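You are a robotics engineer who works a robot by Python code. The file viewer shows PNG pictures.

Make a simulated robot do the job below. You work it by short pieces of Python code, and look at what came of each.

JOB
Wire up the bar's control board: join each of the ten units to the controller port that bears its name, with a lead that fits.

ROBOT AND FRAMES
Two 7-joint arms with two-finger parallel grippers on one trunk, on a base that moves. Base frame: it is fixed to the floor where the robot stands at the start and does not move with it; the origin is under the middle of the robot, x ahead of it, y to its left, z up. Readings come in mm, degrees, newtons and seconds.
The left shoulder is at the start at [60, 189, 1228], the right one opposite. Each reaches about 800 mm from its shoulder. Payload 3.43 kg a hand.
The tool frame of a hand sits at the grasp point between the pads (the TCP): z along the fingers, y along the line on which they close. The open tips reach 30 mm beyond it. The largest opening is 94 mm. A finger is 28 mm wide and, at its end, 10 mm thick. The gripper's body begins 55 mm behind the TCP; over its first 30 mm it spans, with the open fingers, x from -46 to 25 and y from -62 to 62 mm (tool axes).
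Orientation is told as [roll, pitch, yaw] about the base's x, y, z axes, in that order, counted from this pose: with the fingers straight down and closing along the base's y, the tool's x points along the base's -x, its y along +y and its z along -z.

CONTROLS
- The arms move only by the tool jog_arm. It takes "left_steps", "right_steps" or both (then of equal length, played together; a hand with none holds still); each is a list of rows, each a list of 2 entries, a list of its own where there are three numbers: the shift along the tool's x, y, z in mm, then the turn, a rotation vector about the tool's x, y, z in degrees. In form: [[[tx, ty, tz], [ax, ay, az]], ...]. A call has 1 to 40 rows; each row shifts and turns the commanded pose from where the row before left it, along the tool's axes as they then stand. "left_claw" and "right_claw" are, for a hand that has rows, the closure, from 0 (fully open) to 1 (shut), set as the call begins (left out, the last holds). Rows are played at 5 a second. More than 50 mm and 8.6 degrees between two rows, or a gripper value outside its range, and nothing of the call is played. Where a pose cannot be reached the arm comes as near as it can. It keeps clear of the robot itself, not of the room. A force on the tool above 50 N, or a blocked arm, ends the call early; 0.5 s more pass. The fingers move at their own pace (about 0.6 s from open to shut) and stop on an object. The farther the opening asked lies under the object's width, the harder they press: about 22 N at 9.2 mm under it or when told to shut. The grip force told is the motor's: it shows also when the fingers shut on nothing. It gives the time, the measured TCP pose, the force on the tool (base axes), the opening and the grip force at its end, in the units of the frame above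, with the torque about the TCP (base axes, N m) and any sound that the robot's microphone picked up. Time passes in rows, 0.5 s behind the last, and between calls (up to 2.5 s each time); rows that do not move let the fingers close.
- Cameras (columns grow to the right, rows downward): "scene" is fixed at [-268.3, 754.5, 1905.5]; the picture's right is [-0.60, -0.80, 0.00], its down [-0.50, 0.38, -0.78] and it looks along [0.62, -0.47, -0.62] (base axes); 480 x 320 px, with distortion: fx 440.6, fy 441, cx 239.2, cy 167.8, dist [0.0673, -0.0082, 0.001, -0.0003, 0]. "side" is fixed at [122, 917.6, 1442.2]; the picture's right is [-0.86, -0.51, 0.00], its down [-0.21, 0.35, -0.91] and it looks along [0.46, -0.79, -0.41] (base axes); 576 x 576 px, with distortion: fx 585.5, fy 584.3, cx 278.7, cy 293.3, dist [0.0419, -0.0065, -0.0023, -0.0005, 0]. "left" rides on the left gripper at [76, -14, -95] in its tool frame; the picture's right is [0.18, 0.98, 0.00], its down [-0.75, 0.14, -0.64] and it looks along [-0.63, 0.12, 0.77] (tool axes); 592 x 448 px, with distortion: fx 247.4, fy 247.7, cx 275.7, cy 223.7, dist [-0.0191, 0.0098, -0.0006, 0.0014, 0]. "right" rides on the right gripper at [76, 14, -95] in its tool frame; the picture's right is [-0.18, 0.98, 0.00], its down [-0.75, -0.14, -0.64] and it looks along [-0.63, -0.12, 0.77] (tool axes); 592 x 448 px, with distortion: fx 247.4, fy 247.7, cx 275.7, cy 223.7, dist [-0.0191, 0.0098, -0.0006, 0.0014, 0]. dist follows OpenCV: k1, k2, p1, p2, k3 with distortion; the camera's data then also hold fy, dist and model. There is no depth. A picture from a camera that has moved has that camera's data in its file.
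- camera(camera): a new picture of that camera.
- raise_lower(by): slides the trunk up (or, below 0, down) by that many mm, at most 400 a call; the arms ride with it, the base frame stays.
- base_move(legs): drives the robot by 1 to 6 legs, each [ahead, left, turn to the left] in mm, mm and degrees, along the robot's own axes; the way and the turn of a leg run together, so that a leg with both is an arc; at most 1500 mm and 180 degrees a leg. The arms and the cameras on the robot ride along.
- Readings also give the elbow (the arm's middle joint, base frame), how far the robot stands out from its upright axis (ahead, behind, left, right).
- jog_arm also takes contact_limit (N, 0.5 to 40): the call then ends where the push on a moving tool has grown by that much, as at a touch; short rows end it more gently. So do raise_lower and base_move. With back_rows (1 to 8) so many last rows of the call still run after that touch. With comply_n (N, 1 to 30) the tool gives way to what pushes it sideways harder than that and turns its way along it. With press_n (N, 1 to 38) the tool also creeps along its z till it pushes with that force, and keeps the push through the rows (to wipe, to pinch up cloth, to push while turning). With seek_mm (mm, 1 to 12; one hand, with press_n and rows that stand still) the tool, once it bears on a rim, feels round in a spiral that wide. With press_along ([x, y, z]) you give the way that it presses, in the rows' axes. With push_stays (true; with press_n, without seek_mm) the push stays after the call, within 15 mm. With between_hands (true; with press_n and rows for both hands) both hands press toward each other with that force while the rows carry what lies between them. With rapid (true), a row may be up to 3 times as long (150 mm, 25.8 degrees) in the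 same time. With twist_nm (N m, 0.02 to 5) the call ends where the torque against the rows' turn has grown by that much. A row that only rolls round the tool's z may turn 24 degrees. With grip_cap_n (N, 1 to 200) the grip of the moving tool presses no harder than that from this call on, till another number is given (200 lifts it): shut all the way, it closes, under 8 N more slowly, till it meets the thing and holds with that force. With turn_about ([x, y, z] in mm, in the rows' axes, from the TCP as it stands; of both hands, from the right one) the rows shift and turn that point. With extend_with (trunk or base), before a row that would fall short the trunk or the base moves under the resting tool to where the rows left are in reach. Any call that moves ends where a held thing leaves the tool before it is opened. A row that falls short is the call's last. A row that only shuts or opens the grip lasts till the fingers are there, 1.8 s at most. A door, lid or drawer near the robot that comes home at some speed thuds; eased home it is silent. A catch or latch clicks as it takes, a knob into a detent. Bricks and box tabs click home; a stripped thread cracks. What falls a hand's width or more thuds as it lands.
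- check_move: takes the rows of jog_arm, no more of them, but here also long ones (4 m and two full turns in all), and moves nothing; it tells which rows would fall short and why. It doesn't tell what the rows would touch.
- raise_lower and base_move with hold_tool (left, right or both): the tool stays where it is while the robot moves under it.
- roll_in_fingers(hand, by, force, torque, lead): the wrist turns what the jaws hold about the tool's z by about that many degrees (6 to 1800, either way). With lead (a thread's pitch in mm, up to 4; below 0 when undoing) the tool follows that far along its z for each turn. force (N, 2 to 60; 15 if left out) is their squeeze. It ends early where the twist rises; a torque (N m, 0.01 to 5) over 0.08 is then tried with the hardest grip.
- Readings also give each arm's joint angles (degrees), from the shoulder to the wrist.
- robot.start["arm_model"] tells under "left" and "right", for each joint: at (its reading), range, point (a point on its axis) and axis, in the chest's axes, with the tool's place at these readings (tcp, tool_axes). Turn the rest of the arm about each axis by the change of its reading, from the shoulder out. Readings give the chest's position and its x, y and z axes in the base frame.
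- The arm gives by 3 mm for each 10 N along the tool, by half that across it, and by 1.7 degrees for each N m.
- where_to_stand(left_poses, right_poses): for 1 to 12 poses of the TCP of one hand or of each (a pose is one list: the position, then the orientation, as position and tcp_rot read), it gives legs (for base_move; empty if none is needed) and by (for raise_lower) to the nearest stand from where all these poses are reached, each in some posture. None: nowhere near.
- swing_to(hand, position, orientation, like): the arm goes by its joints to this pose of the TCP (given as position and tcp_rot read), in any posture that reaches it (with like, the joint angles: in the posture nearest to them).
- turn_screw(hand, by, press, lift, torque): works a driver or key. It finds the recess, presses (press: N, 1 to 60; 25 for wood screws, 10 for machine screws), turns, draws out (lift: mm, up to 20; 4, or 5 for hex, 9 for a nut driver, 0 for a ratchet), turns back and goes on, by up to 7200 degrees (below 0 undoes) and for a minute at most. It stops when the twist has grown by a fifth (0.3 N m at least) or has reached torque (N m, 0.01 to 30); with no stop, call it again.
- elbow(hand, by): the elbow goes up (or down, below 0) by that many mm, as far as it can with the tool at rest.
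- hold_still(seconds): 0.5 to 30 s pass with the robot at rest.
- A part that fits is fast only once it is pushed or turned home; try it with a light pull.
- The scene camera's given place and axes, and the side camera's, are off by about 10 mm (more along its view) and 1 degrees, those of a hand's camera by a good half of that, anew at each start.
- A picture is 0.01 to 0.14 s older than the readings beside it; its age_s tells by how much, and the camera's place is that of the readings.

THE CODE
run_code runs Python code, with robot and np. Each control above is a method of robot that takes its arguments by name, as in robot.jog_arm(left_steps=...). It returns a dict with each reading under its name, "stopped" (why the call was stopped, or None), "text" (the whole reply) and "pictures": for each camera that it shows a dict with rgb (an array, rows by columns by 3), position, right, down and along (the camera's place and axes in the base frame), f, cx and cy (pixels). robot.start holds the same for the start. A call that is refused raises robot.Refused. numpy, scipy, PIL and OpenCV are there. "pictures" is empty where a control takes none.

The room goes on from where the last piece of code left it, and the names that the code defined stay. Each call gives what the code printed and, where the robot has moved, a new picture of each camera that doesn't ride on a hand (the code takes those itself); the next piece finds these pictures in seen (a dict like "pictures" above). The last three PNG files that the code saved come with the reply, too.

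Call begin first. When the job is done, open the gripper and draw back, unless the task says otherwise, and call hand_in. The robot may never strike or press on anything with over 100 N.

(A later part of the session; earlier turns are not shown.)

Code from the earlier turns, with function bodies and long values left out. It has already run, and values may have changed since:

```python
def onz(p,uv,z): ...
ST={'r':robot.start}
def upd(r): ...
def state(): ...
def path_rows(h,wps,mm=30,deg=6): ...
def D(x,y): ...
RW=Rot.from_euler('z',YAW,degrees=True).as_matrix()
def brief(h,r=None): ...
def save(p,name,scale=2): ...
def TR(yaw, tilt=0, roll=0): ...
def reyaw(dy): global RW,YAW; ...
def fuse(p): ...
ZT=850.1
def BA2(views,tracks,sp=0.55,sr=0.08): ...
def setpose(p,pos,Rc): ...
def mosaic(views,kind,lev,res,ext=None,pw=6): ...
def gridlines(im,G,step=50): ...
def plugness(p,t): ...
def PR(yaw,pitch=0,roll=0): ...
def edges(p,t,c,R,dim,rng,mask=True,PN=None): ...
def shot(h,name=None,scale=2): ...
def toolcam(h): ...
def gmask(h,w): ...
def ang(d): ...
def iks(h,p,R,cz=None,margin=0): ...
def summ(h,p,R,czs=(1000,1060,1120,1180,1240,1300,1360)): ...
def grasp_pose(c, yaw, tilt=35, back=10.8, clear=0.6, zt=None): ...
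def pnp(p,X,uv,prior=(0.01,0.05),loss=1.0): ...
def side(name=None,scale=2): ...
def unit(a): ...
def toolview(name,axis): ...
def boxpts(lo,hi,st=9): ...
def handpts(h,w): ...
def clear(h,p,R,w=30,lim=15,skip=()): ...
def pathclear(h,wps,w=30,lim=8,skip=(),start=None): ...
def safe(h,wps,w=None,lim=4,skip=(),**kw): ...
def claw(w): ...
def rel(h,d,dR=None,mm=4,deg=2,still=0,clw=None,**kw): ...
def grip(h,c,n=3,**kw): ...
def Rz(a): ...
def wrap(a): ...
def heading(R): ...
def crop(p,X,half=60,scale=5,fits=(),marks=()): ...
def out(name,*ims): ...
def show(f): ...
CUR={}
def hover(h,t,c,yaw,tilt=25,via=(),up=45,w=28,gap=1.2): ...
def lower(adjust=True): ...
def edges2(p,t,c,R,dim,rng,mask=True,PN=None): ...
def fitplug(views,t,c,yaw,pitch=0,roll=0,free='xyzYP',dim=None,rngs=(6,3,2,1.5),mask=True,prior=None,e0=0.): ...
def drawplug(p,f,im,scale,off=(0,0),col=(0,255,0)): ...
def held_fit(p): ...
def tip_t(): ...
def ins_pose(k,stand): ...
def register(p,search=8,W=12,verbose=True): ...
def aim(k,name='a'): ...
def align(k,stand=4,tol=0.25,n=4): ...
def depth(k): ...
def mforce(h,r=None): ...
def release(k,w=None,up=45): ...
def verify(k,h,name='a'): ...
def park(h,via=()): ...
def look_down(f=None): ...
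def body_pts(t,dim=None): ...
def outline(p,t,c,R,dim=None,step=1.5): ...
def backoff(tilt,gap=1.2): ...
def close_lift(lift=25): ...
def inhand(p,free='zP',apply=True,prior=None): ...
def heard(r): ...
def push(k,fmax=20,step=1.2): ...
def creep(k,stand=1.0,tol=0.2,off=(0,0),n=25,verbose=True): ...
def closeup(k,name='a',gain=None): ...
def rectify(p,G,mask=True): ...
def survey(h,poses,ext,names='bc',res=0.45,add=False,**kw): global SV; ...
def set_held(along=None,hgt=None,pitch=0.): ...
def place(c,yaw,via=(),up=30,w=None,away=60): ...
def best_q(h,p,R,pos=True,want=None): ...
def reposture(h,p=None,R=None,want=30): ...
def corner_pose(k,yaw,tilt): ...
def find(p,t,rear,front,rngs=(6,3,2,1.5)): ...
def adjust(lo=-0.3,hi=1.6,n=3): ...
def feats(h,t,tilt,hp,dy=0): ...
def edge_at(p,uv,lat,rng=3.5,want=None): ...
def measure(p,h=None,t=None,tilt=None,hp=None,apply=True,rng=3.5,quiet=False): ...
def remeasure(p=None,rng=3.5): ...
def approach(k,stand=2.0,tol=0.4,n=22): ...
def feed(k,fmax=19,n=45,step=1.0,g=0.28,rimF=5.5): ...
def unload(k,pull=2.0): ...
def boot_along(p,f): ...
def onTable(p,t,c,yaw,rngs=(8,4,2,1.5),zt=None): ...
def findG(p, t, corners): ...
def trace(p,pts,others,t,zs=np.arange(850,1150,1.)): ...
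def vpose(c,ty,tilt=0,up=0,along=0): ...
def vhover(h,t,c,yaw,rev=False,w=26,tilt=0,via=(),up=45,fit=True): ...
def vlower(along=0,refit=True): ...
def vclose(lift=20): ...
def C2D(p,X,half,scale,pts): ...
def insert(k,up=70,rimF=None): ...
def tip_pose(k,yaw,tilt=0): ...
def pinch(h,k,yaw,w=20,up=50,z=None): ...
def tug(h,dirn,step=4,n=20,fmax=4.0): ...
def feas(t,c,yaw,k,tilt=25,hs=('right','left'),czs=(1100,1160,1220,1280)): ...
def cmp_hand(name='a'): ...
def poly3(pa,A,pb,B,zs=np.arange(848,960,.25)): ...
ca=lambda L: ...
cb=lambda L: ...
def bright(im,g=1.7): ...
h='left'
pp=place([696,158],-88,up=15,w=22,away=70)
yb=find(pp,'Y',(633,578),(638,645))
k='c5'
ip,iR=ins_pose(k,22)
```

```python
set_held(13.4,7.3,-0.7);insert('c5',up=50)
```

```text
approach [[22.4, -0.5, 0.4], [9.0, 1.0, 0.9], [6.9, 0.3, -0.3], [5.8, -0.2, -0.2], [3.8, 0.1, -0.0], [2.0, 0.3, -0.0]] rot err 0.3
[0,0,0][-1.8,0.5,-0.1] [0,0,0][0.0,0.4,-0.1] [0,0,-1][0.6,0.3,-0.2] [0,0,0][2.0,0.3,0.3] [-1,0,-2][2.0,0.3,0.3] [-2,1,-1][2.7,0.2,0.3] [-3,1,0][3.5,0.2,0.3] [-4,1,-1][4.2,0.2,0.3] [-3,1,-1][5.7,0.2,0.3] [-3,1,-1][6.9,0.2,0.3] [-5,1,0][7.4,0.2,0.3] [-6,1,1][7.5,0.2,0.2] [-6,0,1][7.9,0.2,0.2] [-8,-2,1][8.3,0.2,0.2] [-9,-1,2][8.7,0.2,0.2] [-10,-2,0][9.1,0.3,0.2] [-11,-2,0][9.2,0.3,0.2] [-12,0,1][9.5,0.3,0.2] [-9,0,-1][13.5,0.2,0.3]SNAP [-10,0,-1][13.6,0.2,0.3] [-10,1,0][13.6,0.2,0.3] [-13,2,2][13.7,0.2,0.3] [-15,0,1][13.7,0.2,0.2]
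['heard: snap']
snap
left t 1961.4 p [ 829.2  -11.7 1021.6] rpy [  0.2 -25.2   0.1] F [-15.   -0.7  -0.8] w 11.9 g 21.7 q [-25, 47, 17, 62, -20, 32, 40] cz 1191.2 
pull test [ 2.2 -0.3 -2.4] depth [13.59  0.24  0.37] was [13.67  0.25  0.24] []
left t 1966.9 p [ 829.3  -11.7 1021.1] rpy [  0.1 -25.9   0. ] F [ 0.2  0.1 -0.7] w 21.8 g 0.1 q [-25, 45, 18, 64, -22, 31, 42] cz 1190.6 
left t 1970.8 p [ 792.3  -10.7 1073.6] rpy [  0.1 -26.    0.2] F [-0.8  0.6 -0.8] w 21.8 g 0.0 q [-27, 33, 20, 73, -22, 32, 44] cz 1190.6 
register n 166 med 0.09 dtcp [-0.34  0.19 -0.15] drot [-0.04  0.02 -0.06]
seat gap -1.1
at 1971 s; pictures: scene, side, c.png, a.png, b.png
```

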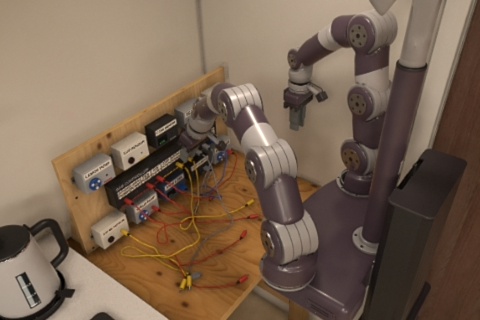

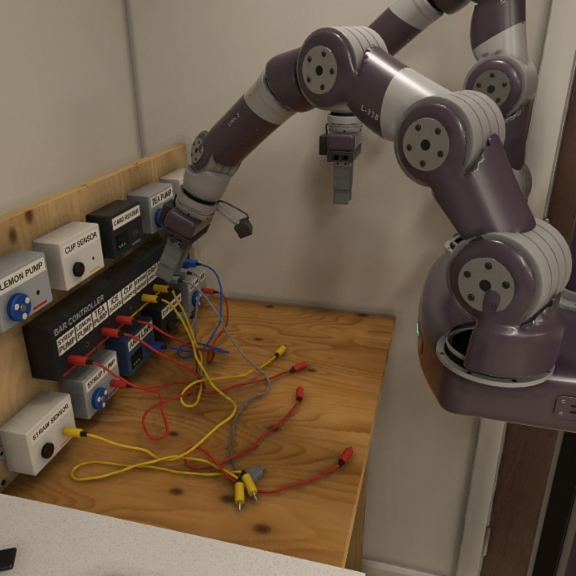

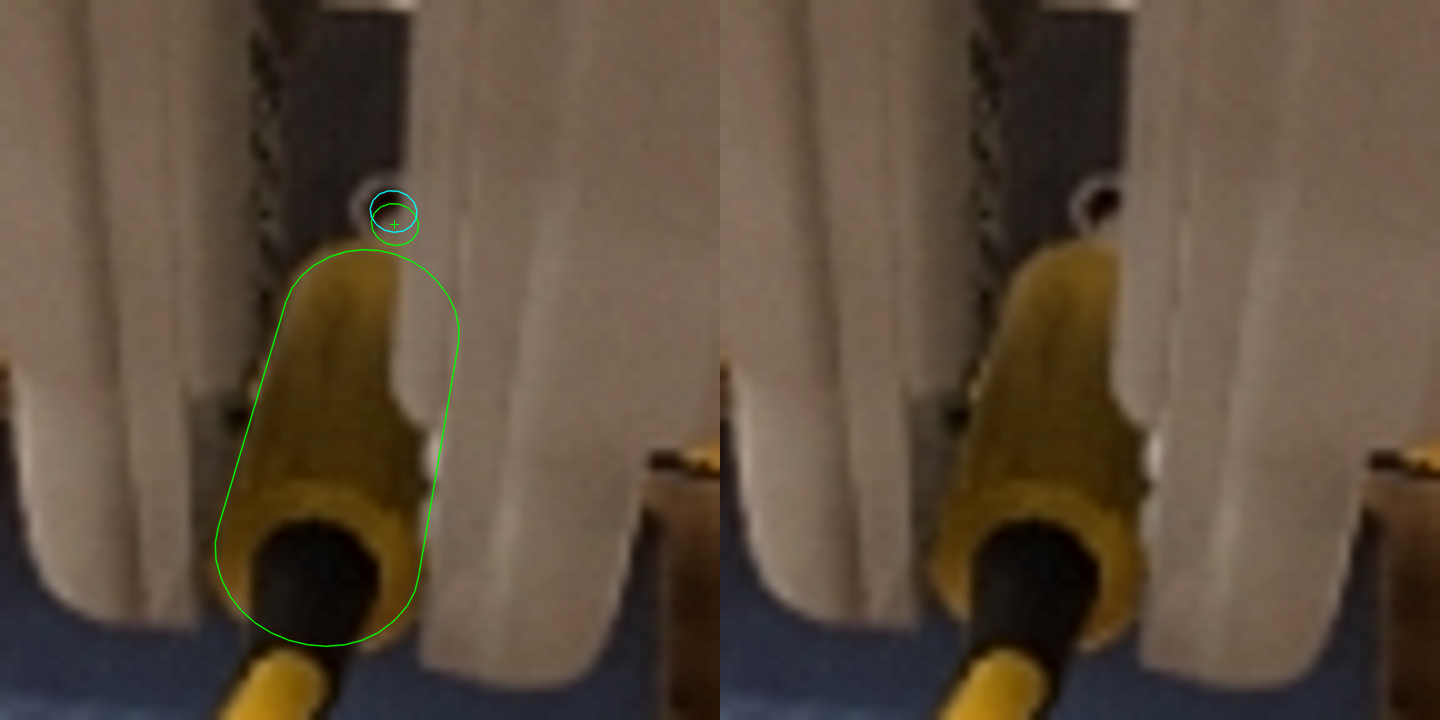

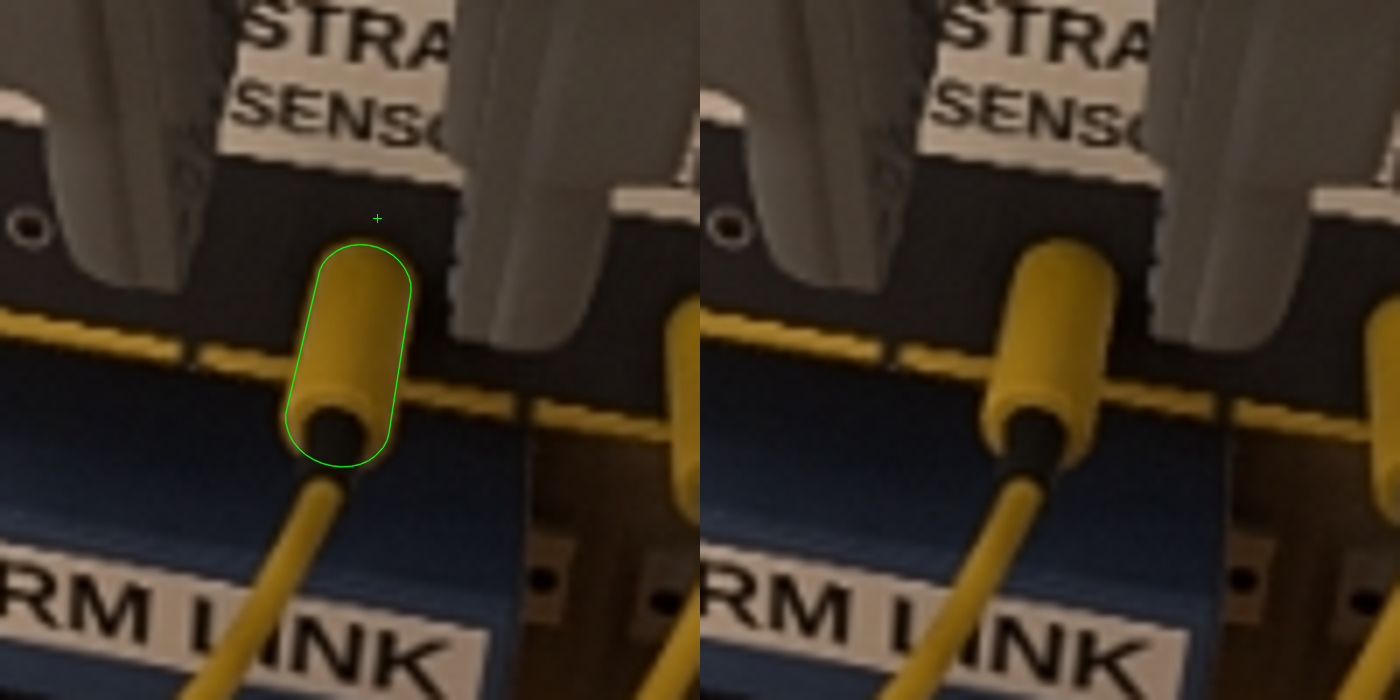

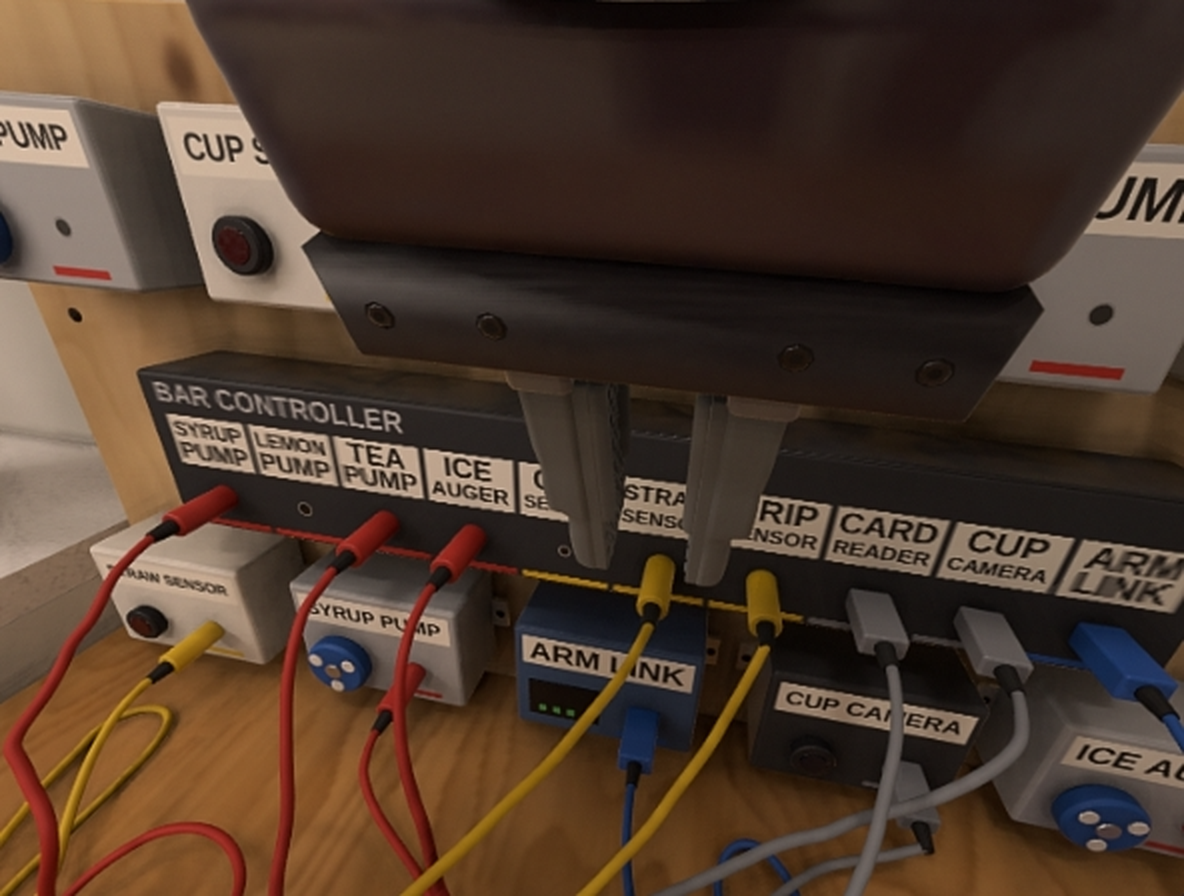

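```python
safe(h,[((720,0,1085),TR(0,22))],quiet=True)
survey(h,[((600,40,1050),TR(0,0)),((540,140,1010),TR(0,0)),((620,225,1000),TR(0,0)),((690,230,1040),TR(0,3))],(430,860,-140,380),names='cxb',res=0.5)
```

```text
[753, 754, 755, 756]
left t 1979.4 p [ 689.9  230.9 1039. ] rpy [ 0.3 -2.6  0. ] F [-0.4 -0.7  0.2] w 93.9 g 0.0 q [4, 22, 24, 93, 0, 38, -3] cz 1194.1
at 1979 s; pictures: scene, side, x.png, b.png, a.png
```

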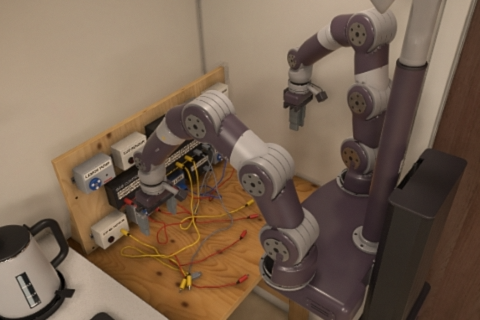

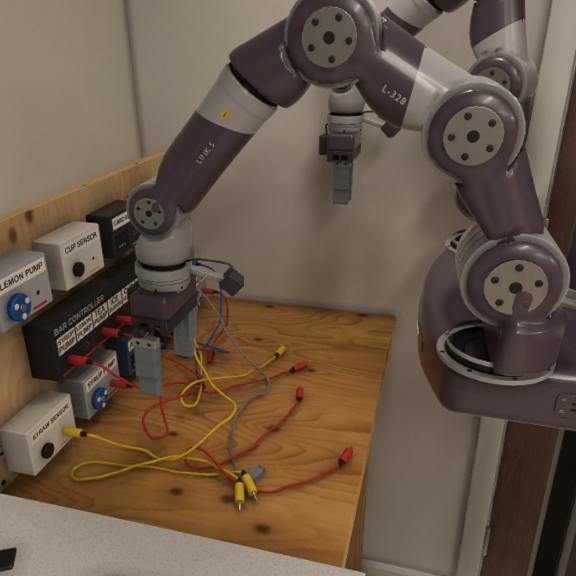

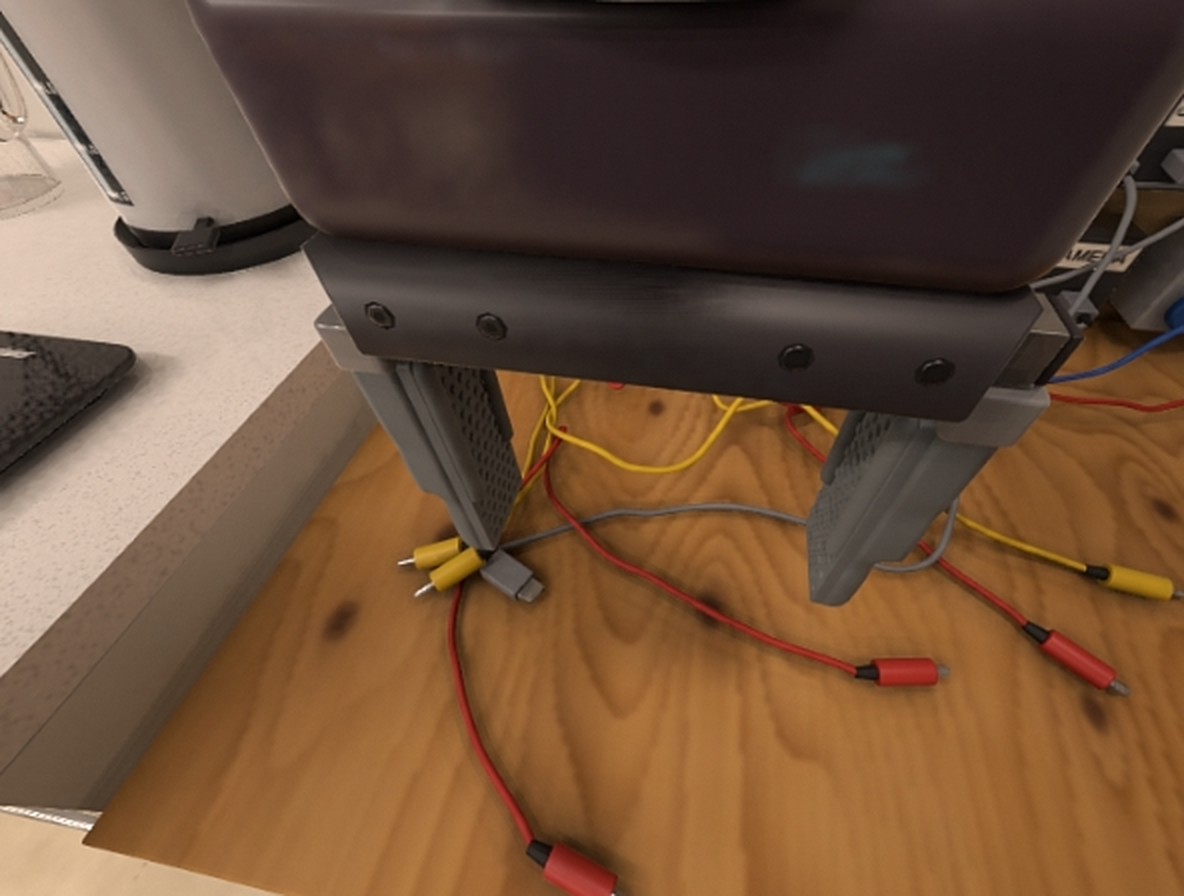

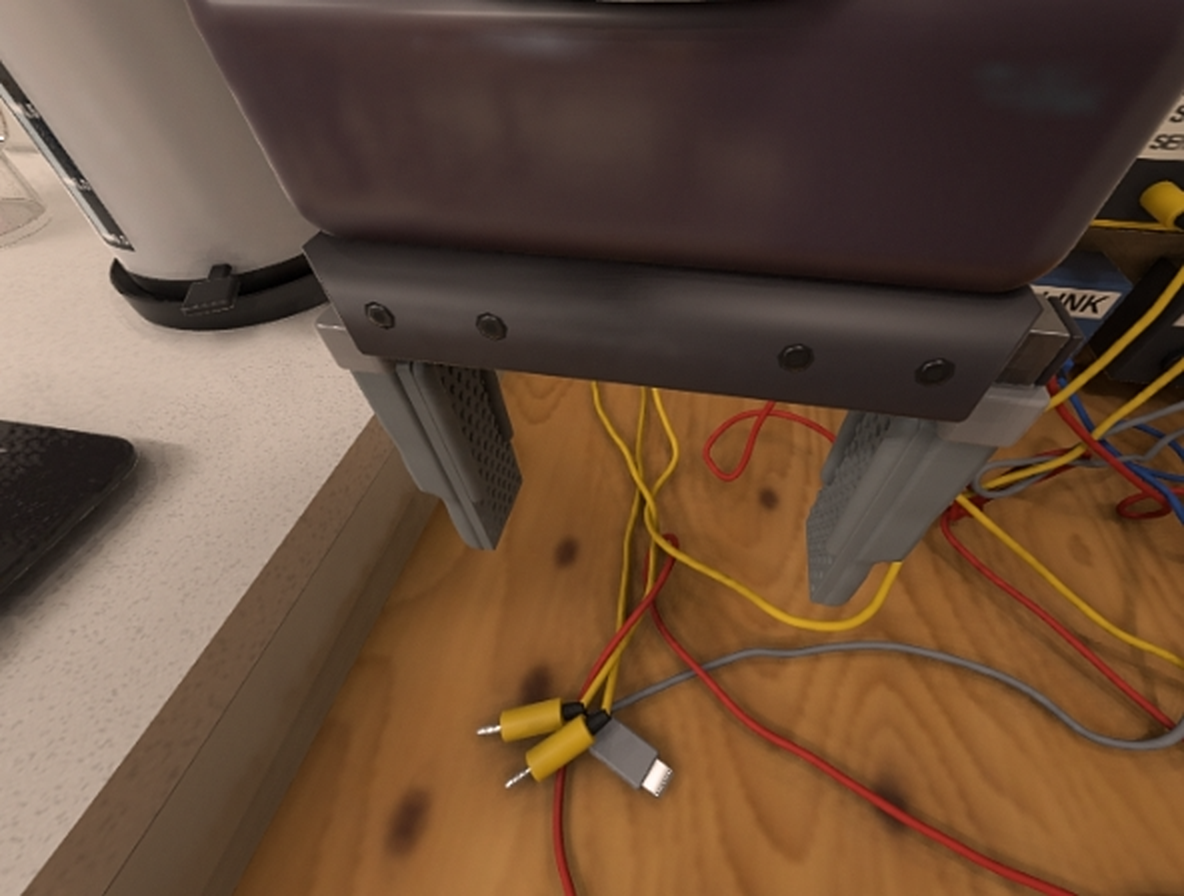

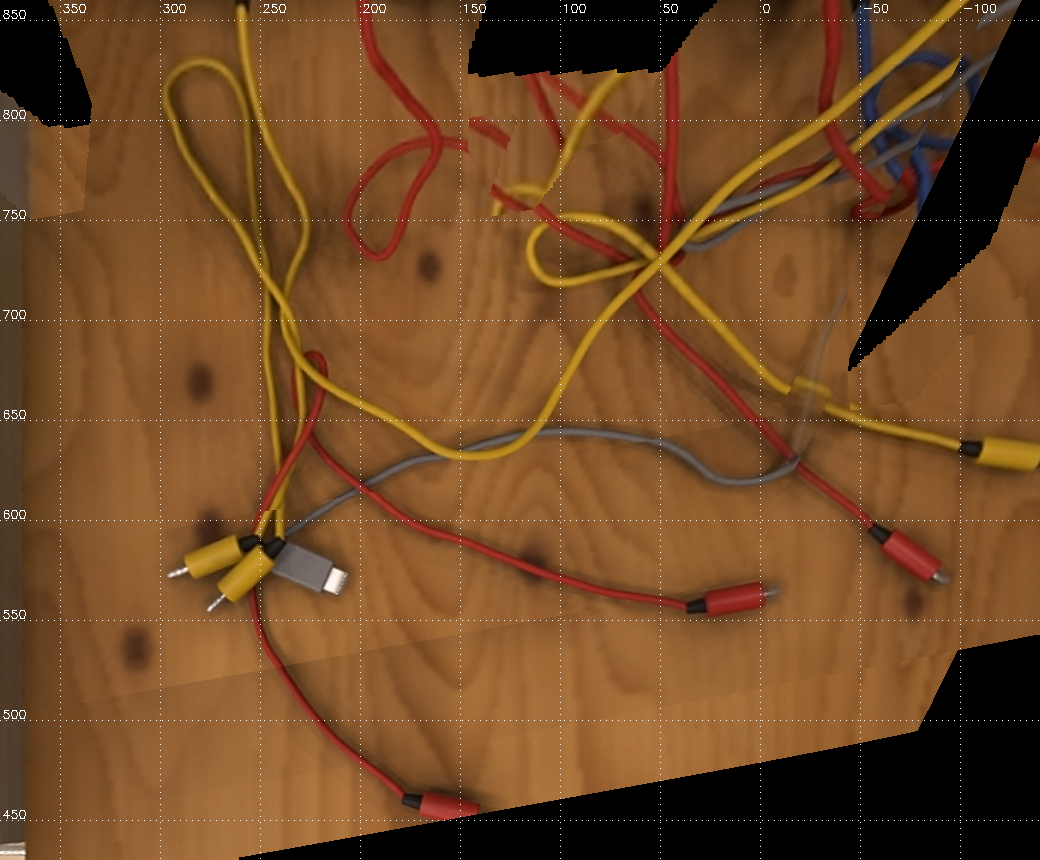

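```python
safe(h,[((640,228,935),TR(0,0))],claw=claw(70),quiet=True);state();pa=shot(h)
safe(h,[((660,235,945),TR(0,15))],quiet=True);state();pb=shot(h)
safe(h,[((600,235,940),TR(0,0))],quiet=True);state();pc=shot(h)
out('a',bright(crop(pa,[655,232,853],80,6),1.4),bright(crop(pb,[690,232,853],80,6),1.4));out('b',bright(crop(pc,[605,245,855],90,6),1.4))
```

```text
at 1984 s; pictures: scene, side, a.png, b.png
```

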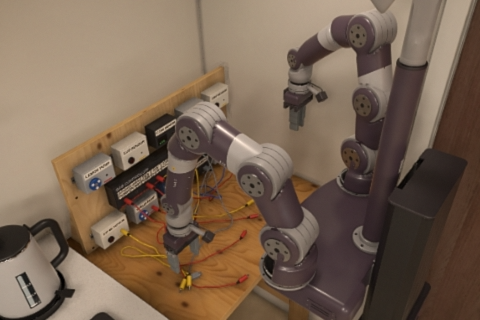

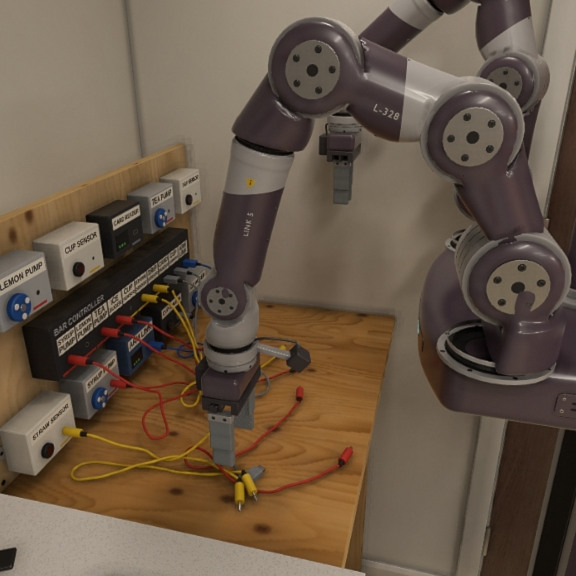

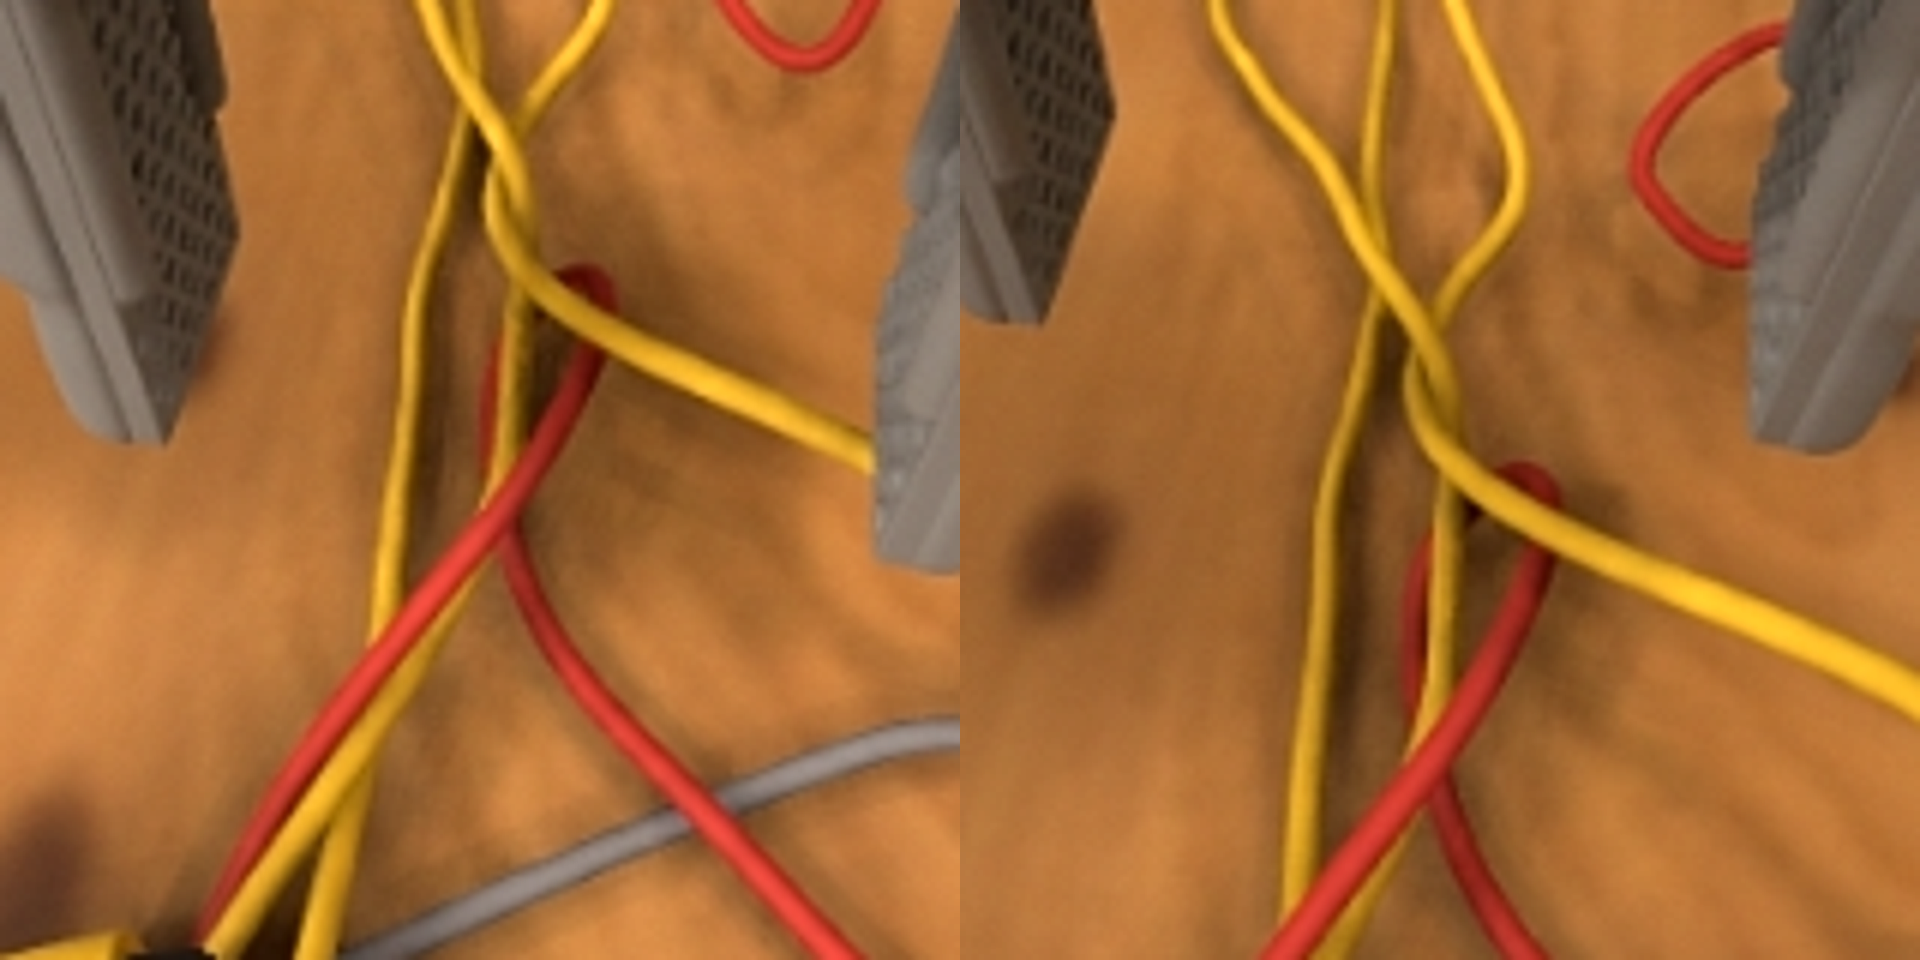

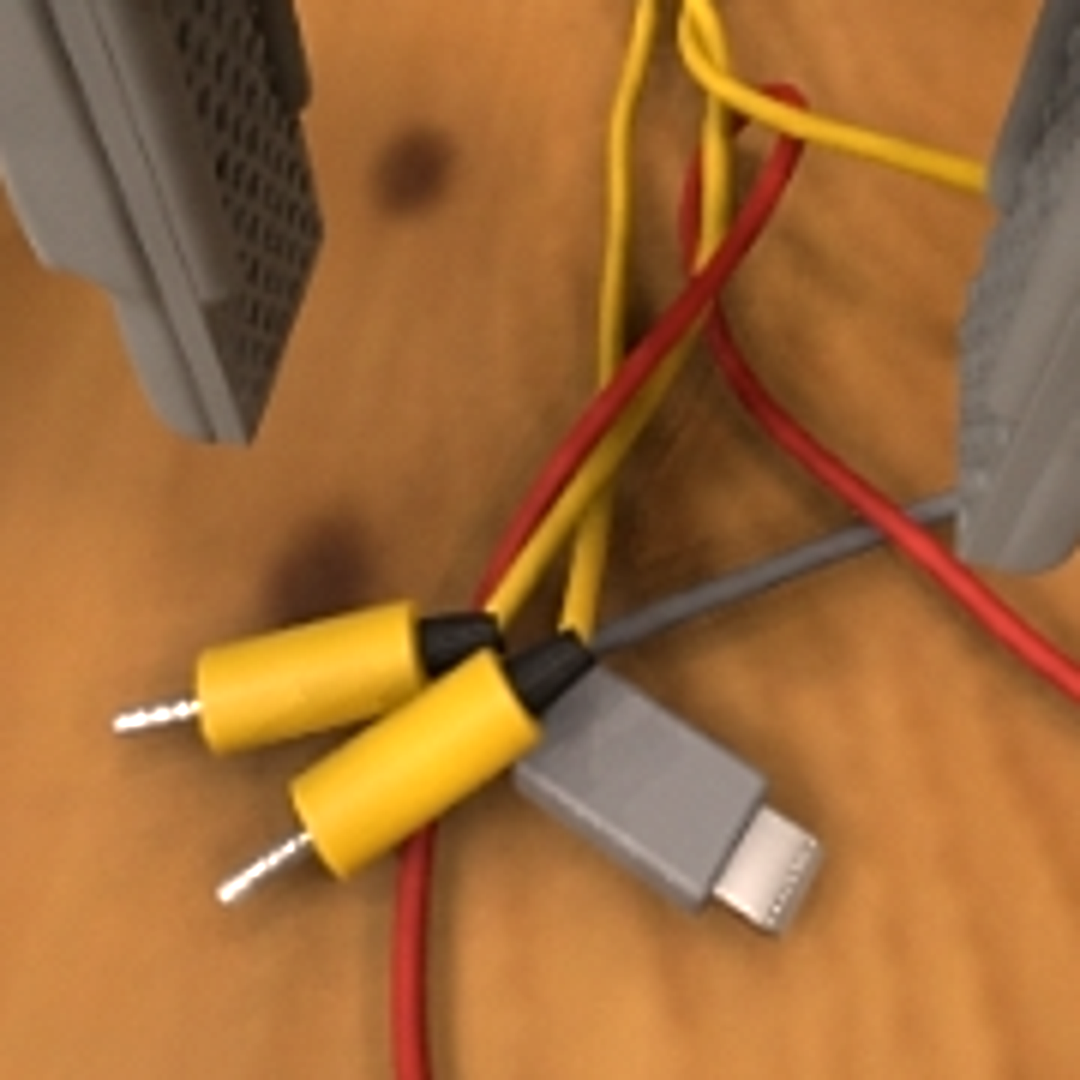

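```python
q=C2D(pc,[605,245,855],90,6,[(308,842),(222,897),(200,710),(117,724),(590,640),(500,632)])
b2,t2_,b1,t1_=[onz(pc,D(*x),z) for x,z in zip(q,(856.3,853.5,856.2,856.2))];print(b2,t2_,b1,t1_)
y2=np.degrees(np.arctan2(*(t2_-b2)[[1,0]]));y1=np.degrees(np.arctan2(*(t1_-b1)[[1,0]]));print(y2,y1)
FC=np.array([-14,0,30.])
def pin_pose(b,yaw,off=1.8,side=0,tilt=-15):
    R=TR(wrap(yaw+180),tilt);Q=Rz(yaw);k=np.array([b[0],b[1],ZT])+Q@[off,side,0];return k-R@FC,R
upd(robot.raise_lower(by=-50,hold_tool=h))
P,R=pin_pose(b2,y2,side=0.8);print(summ(h,P,R,(1100,1140,1180)),clear(h,P+[0,0,1],R,10));P_,R_=pin_pose((510,136),-100);print(summ(h,P_,R_,(1100,1140,1180)))
safe(h,[(P+[0,0,60],R),(P+[0,0,25],R)],claw=claw(26));state();p=shot(h,'b');out('a',bright(crop(p,b2,60,7,marks=[b2,t2_,b1,t1_]),1.3))
```

```text
[562.08 266.06 856.3 ] [554.96 275.11 853.5 ] [574.92 284.18 856.2 ] [571.39 294.06 856.2 ]
128.21898628210937 109.69838984621992
 | 1100: q6 25..47 q5 -21 q7 -37 | 1140: q6 20..42 q5 -24 q7 -33 | 1180: q6 15..37 q5 -29 q7 -28 [(1.1, 'finger', 'table')]
 | 1100: q6 15..26 q5 49 q7 37 | 1140: q6 14..24 q5 65 q7 21 | 1180: q6 14..22 q5 80 q7 5
left t 1988.5 p [555.6 271.1 906.3] rpy [ -0.3  15.3 -51.8] F [-0.2  0.1 -0.5] w 25.9 g 0.0 q [5, 21, 34, 110, -29, 27, -29] cz 1146.9
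at 1989 s; pictures: scene, side, b.png, a.png
```

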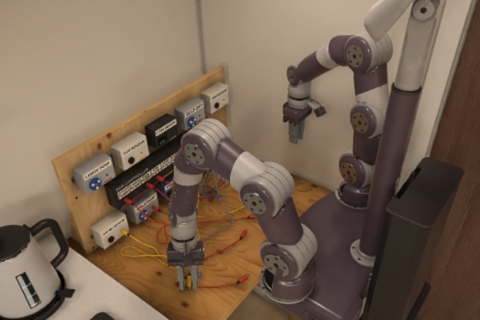

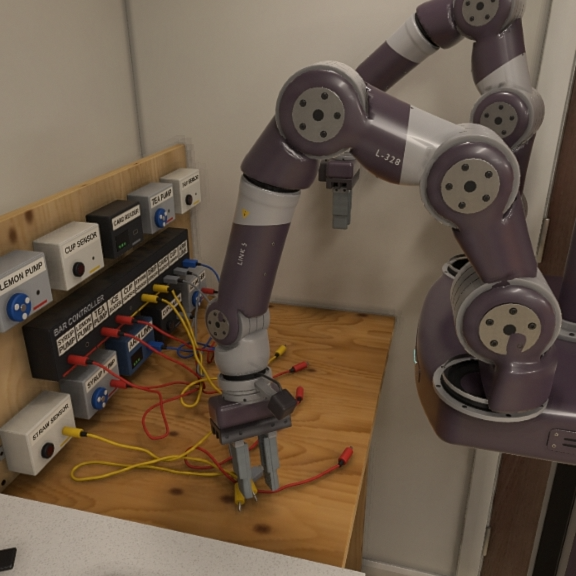

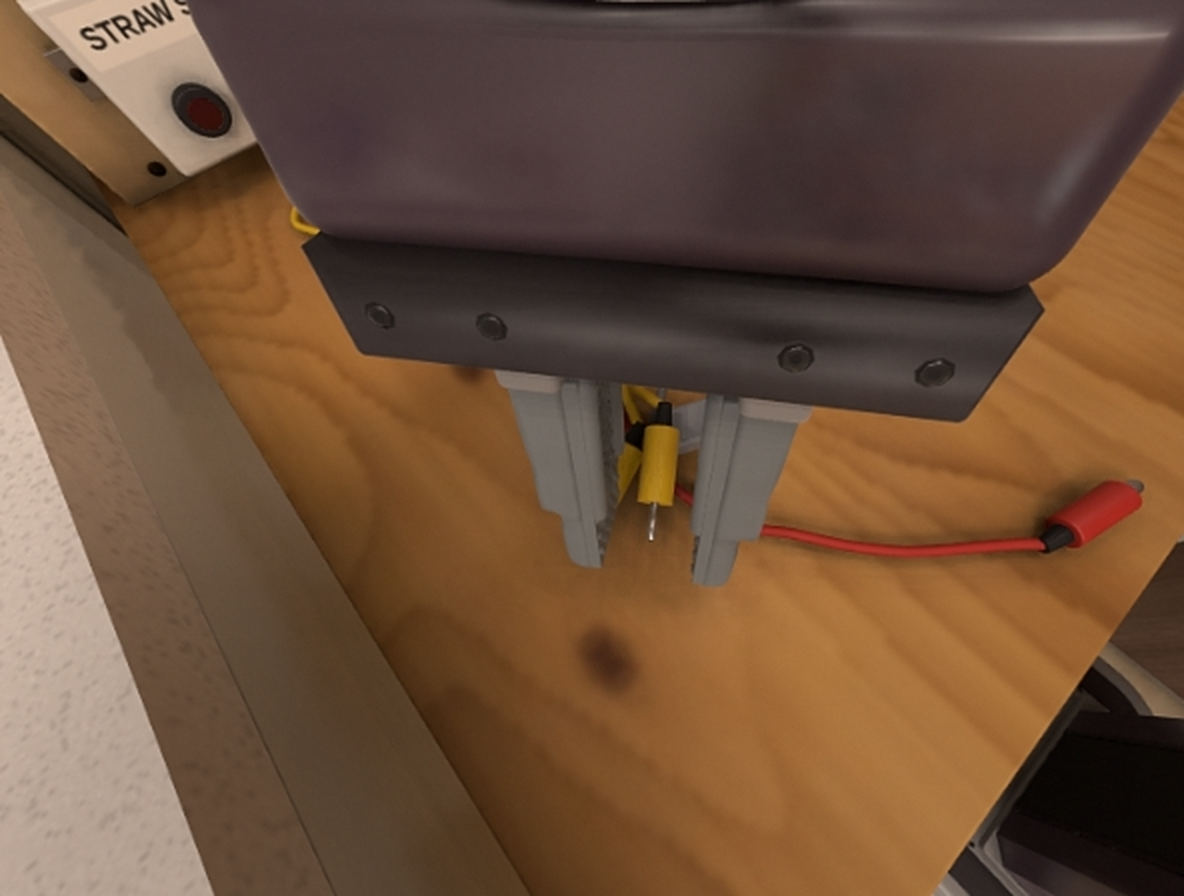

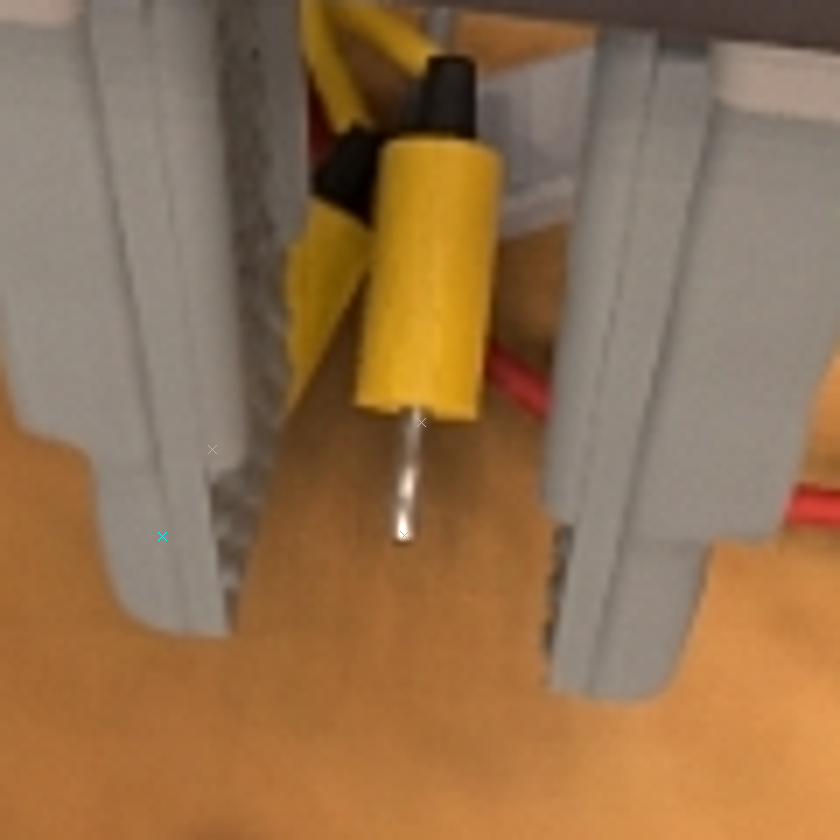

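```python
def pin_down(b,yaw,off,side,w=10):
    P,R=pin_pose(b,yaw,off=off,side=side);grip(h,claw(w),4);state();p=shot(h);d=P-p['tp'];rel(h,[d[0],d[1],0]);r=rel(h,[0,0,d[2]+12],mm=3,contact_limit=3);state();p=shot(h);d=P-p['tp'];rel(h,[d[0],d[1],0])
    r=rel(h,[0,0,d[2]+3],mm=1.5,contact_limit=2.5)
    if not r['stopped']: r=rel(h,[0,0,-7],mm=0.7,contact_limit=2.5)
    brief(h);state();p=shot(h);z=(p['tp']+p['tR']@FC)[2]-ZT;print('corner z',round(z,1),(p['tp']-P).round(1));out('a',bright(crop(p,b,60,7),1.3));return z
z=pin_down(b2,y2,0.8,0.8)
if z<1.5:
    grip(h,1.0,6);brief(h);rel(h,[0,0,8],mm=2,contact_limit=3);state();brief(h);p=shot(h,'b')
```

```text
left t 1997.6 p [559.2 269.2 882.5] rpy [ -0.3  15.2 -51.9] F [0.7 0.5 0.4] w 9.5 g 0.0 q [4, 25, 36, 107, -31, 24, -26] cz 1146.8 STOP: stopped in row 7 (left hand): the force on the tool changed by as much as was asked; the commanded pose now lies on the row's line, as far along as the tool got
corner z -0.1 [ 1.5 -1.6 -0. ]
left t 1999.8 p [559.1 269.5 882.9] rpy [ -0.3  15.2 -51.9] F [-0.4 -0.2  2.1] w 2.2 g 22.0 q [4, 25, 36, 107, -31, 24, -26] cz 1146.8 
left t 2001.7 p [559.  268.1 890.4] rpy [ -0.4  15.4 -51.8] F [-0.2 -1.5 -0.3] w 2.2 g 22.1 q [4, 24, 35, 108, -30, 25, -27] cz 1146.8
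at 2002 s; pictures: scene, side, a.png, b.png
```

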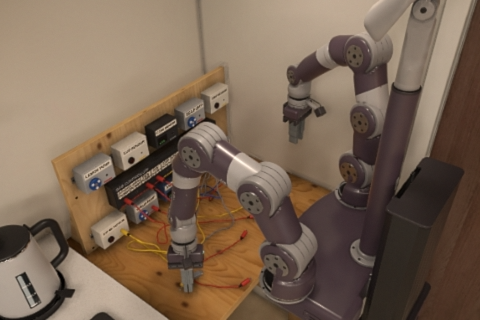

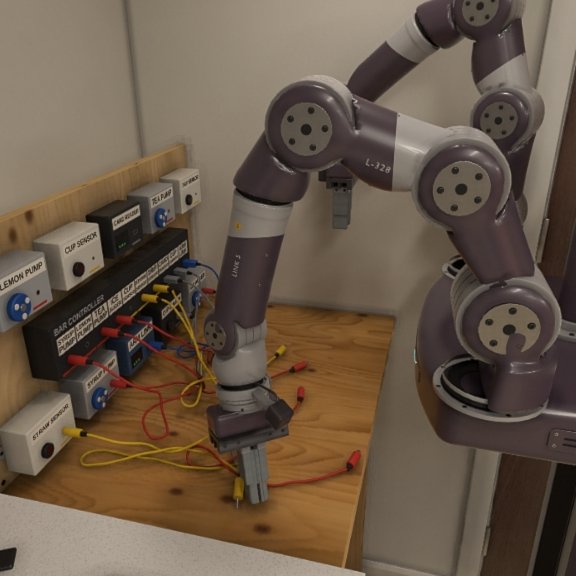

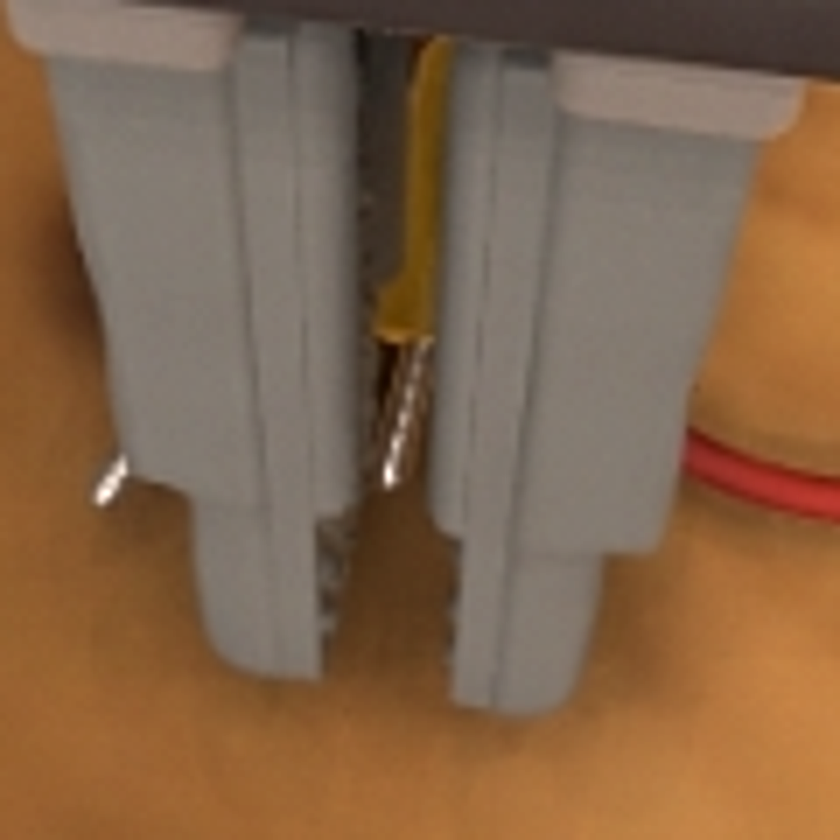

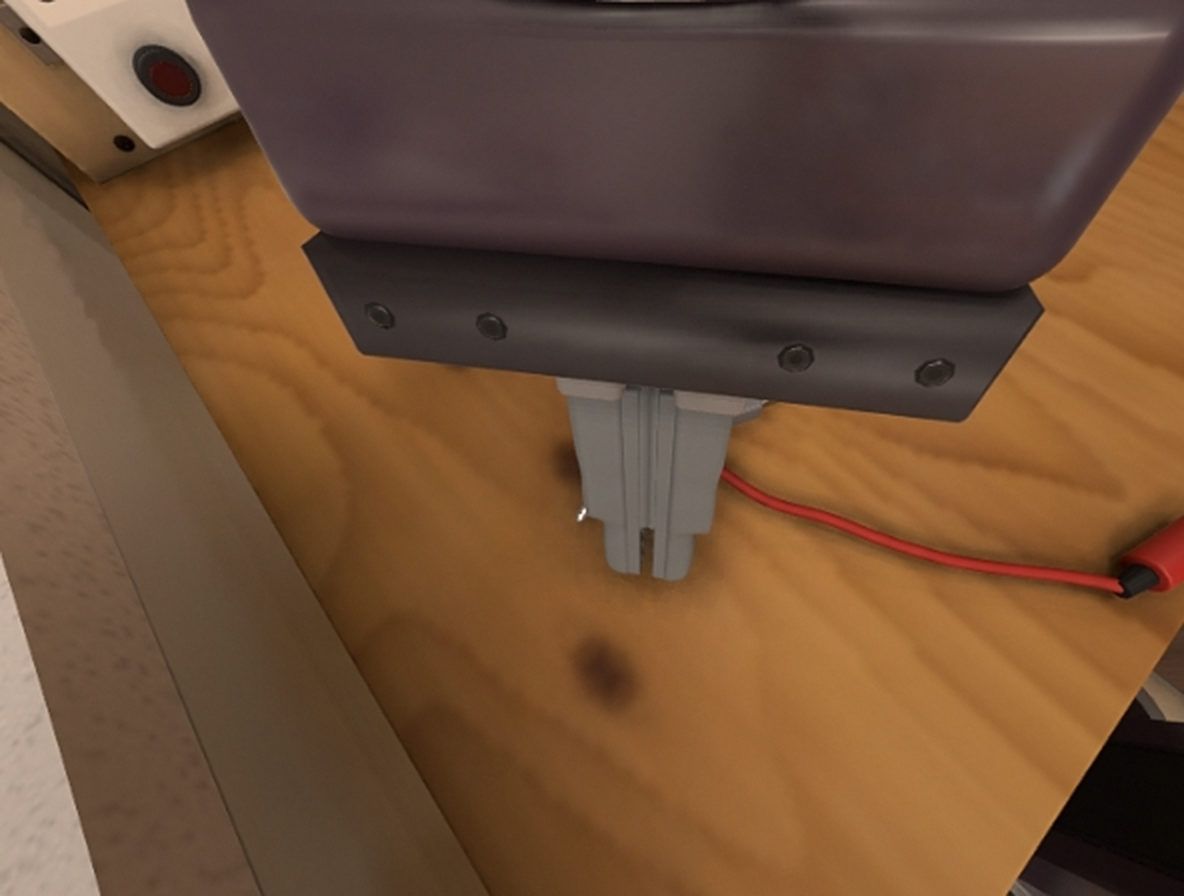

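```python
sp=side()
for x in [(348,468),(359,452)]: print(onz(sp,x,856).round(1))
for x in [(352,520),(370,440)]: print('edge',onz(sp,x,850).round(1))
for x in [(1125,585),(1160,570)]: print(onz(p,D(*x),856).round(1))
for x in [(1008,893),(1183,622)]: print('edge',onz(p,D(*x),850).round(1))
out('a',crop(sp,[560,200,855],110,5))
```

```text
[447.1 179.1 856. ]
[437.  140.1 856. ]
edge [426.8 268.8 850. ]
edge [425.5 100.  850. ]
[447.1 179.5 856. ]
[442.3 167.7 856. ]
edge [427.7 269.9 850. ]
edge [427.9 173.2 850. ]
at 2002 s; pictures: a.png
```

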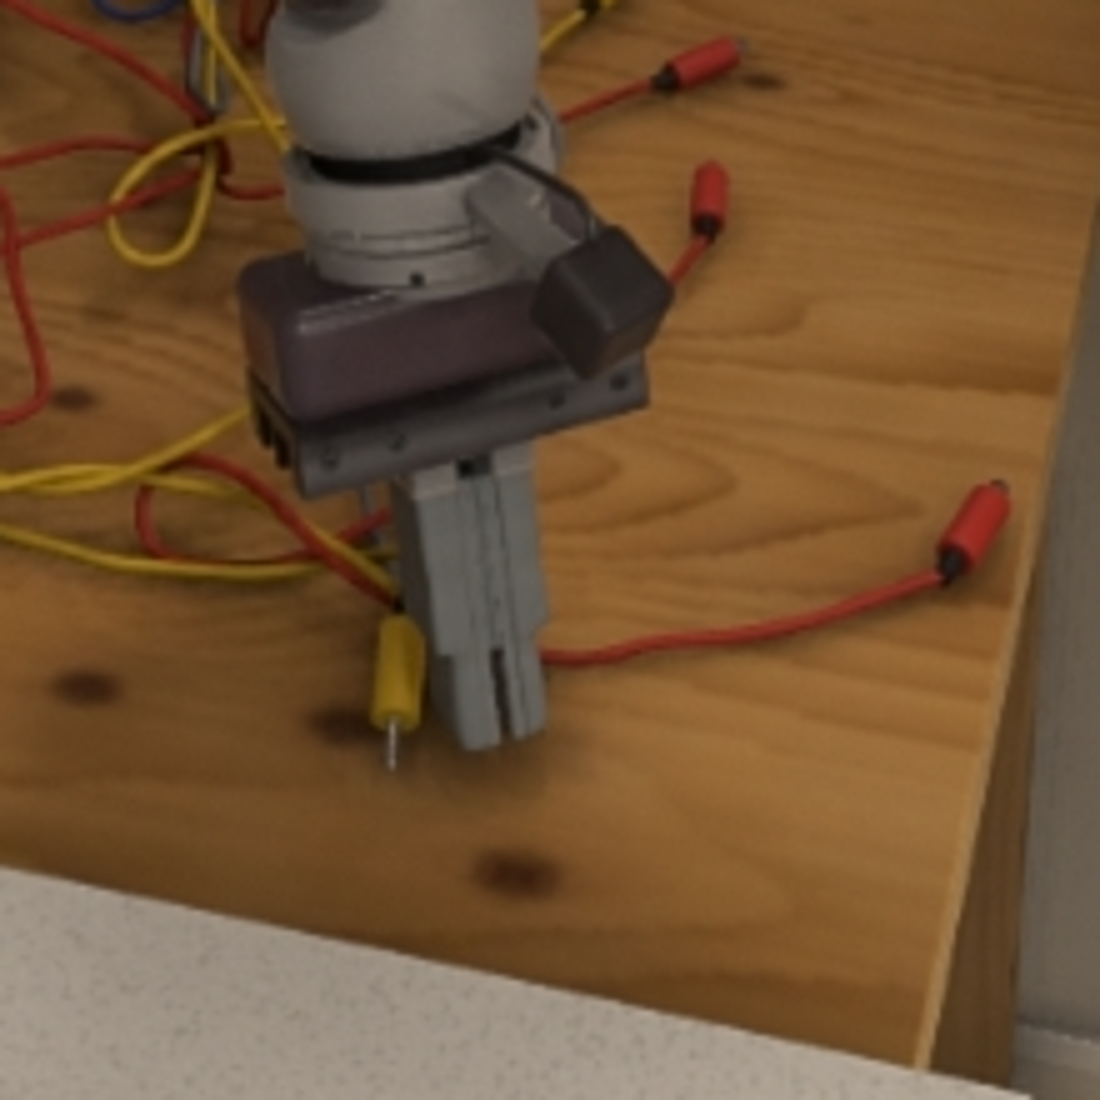

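```python
CL=dict(CUR);gp,gR=vpose((440,157),73)
print(summ('right',gp,gR,(1100,1145,1200)));brief('right')
rows,_,_=path_rows('right',[((540,-100,1040),TR(20,0)),((500,60,1000),TR(55,0)),(gp+[0,0,60],gR),(gp,gR)],30,6);print(len(rows),robot.check_move(right_steps=rows)['text'])
print(ST['r']['left_elbow'],RW.T@np.array(ST['r']['left_elbow']))
```

```text
| 1100: q6 22..47 q5 0 q7 -9 | 1145: q6 16..41 q5 0 q7 -9 | 1200: q6 10..35 q5 0 q7 -9
right t 2001.7 p [ 543.2 -256.5 1108.7] rpy [0.2 0.  0. ] F [-0.3  0.7 -0.3] w 21.7 g 0.1 q [18, -2, 8, 124, 0, 51, -18] cz 1146.8 
19 right hand would fall short: row 18, 19 (row 18: the arm would meet the robot's body; short by 21.0 mm and 0.0 degrees; the last pose is in reach with the trunk moved by -50.0 mm; with extend_with the robot looks for a place from which the rows are in reach)
[419.7, 346.8, 1344.2] [ 497.    222.29 1344.2 ]
at 2002 s; pictures: scene, side
```

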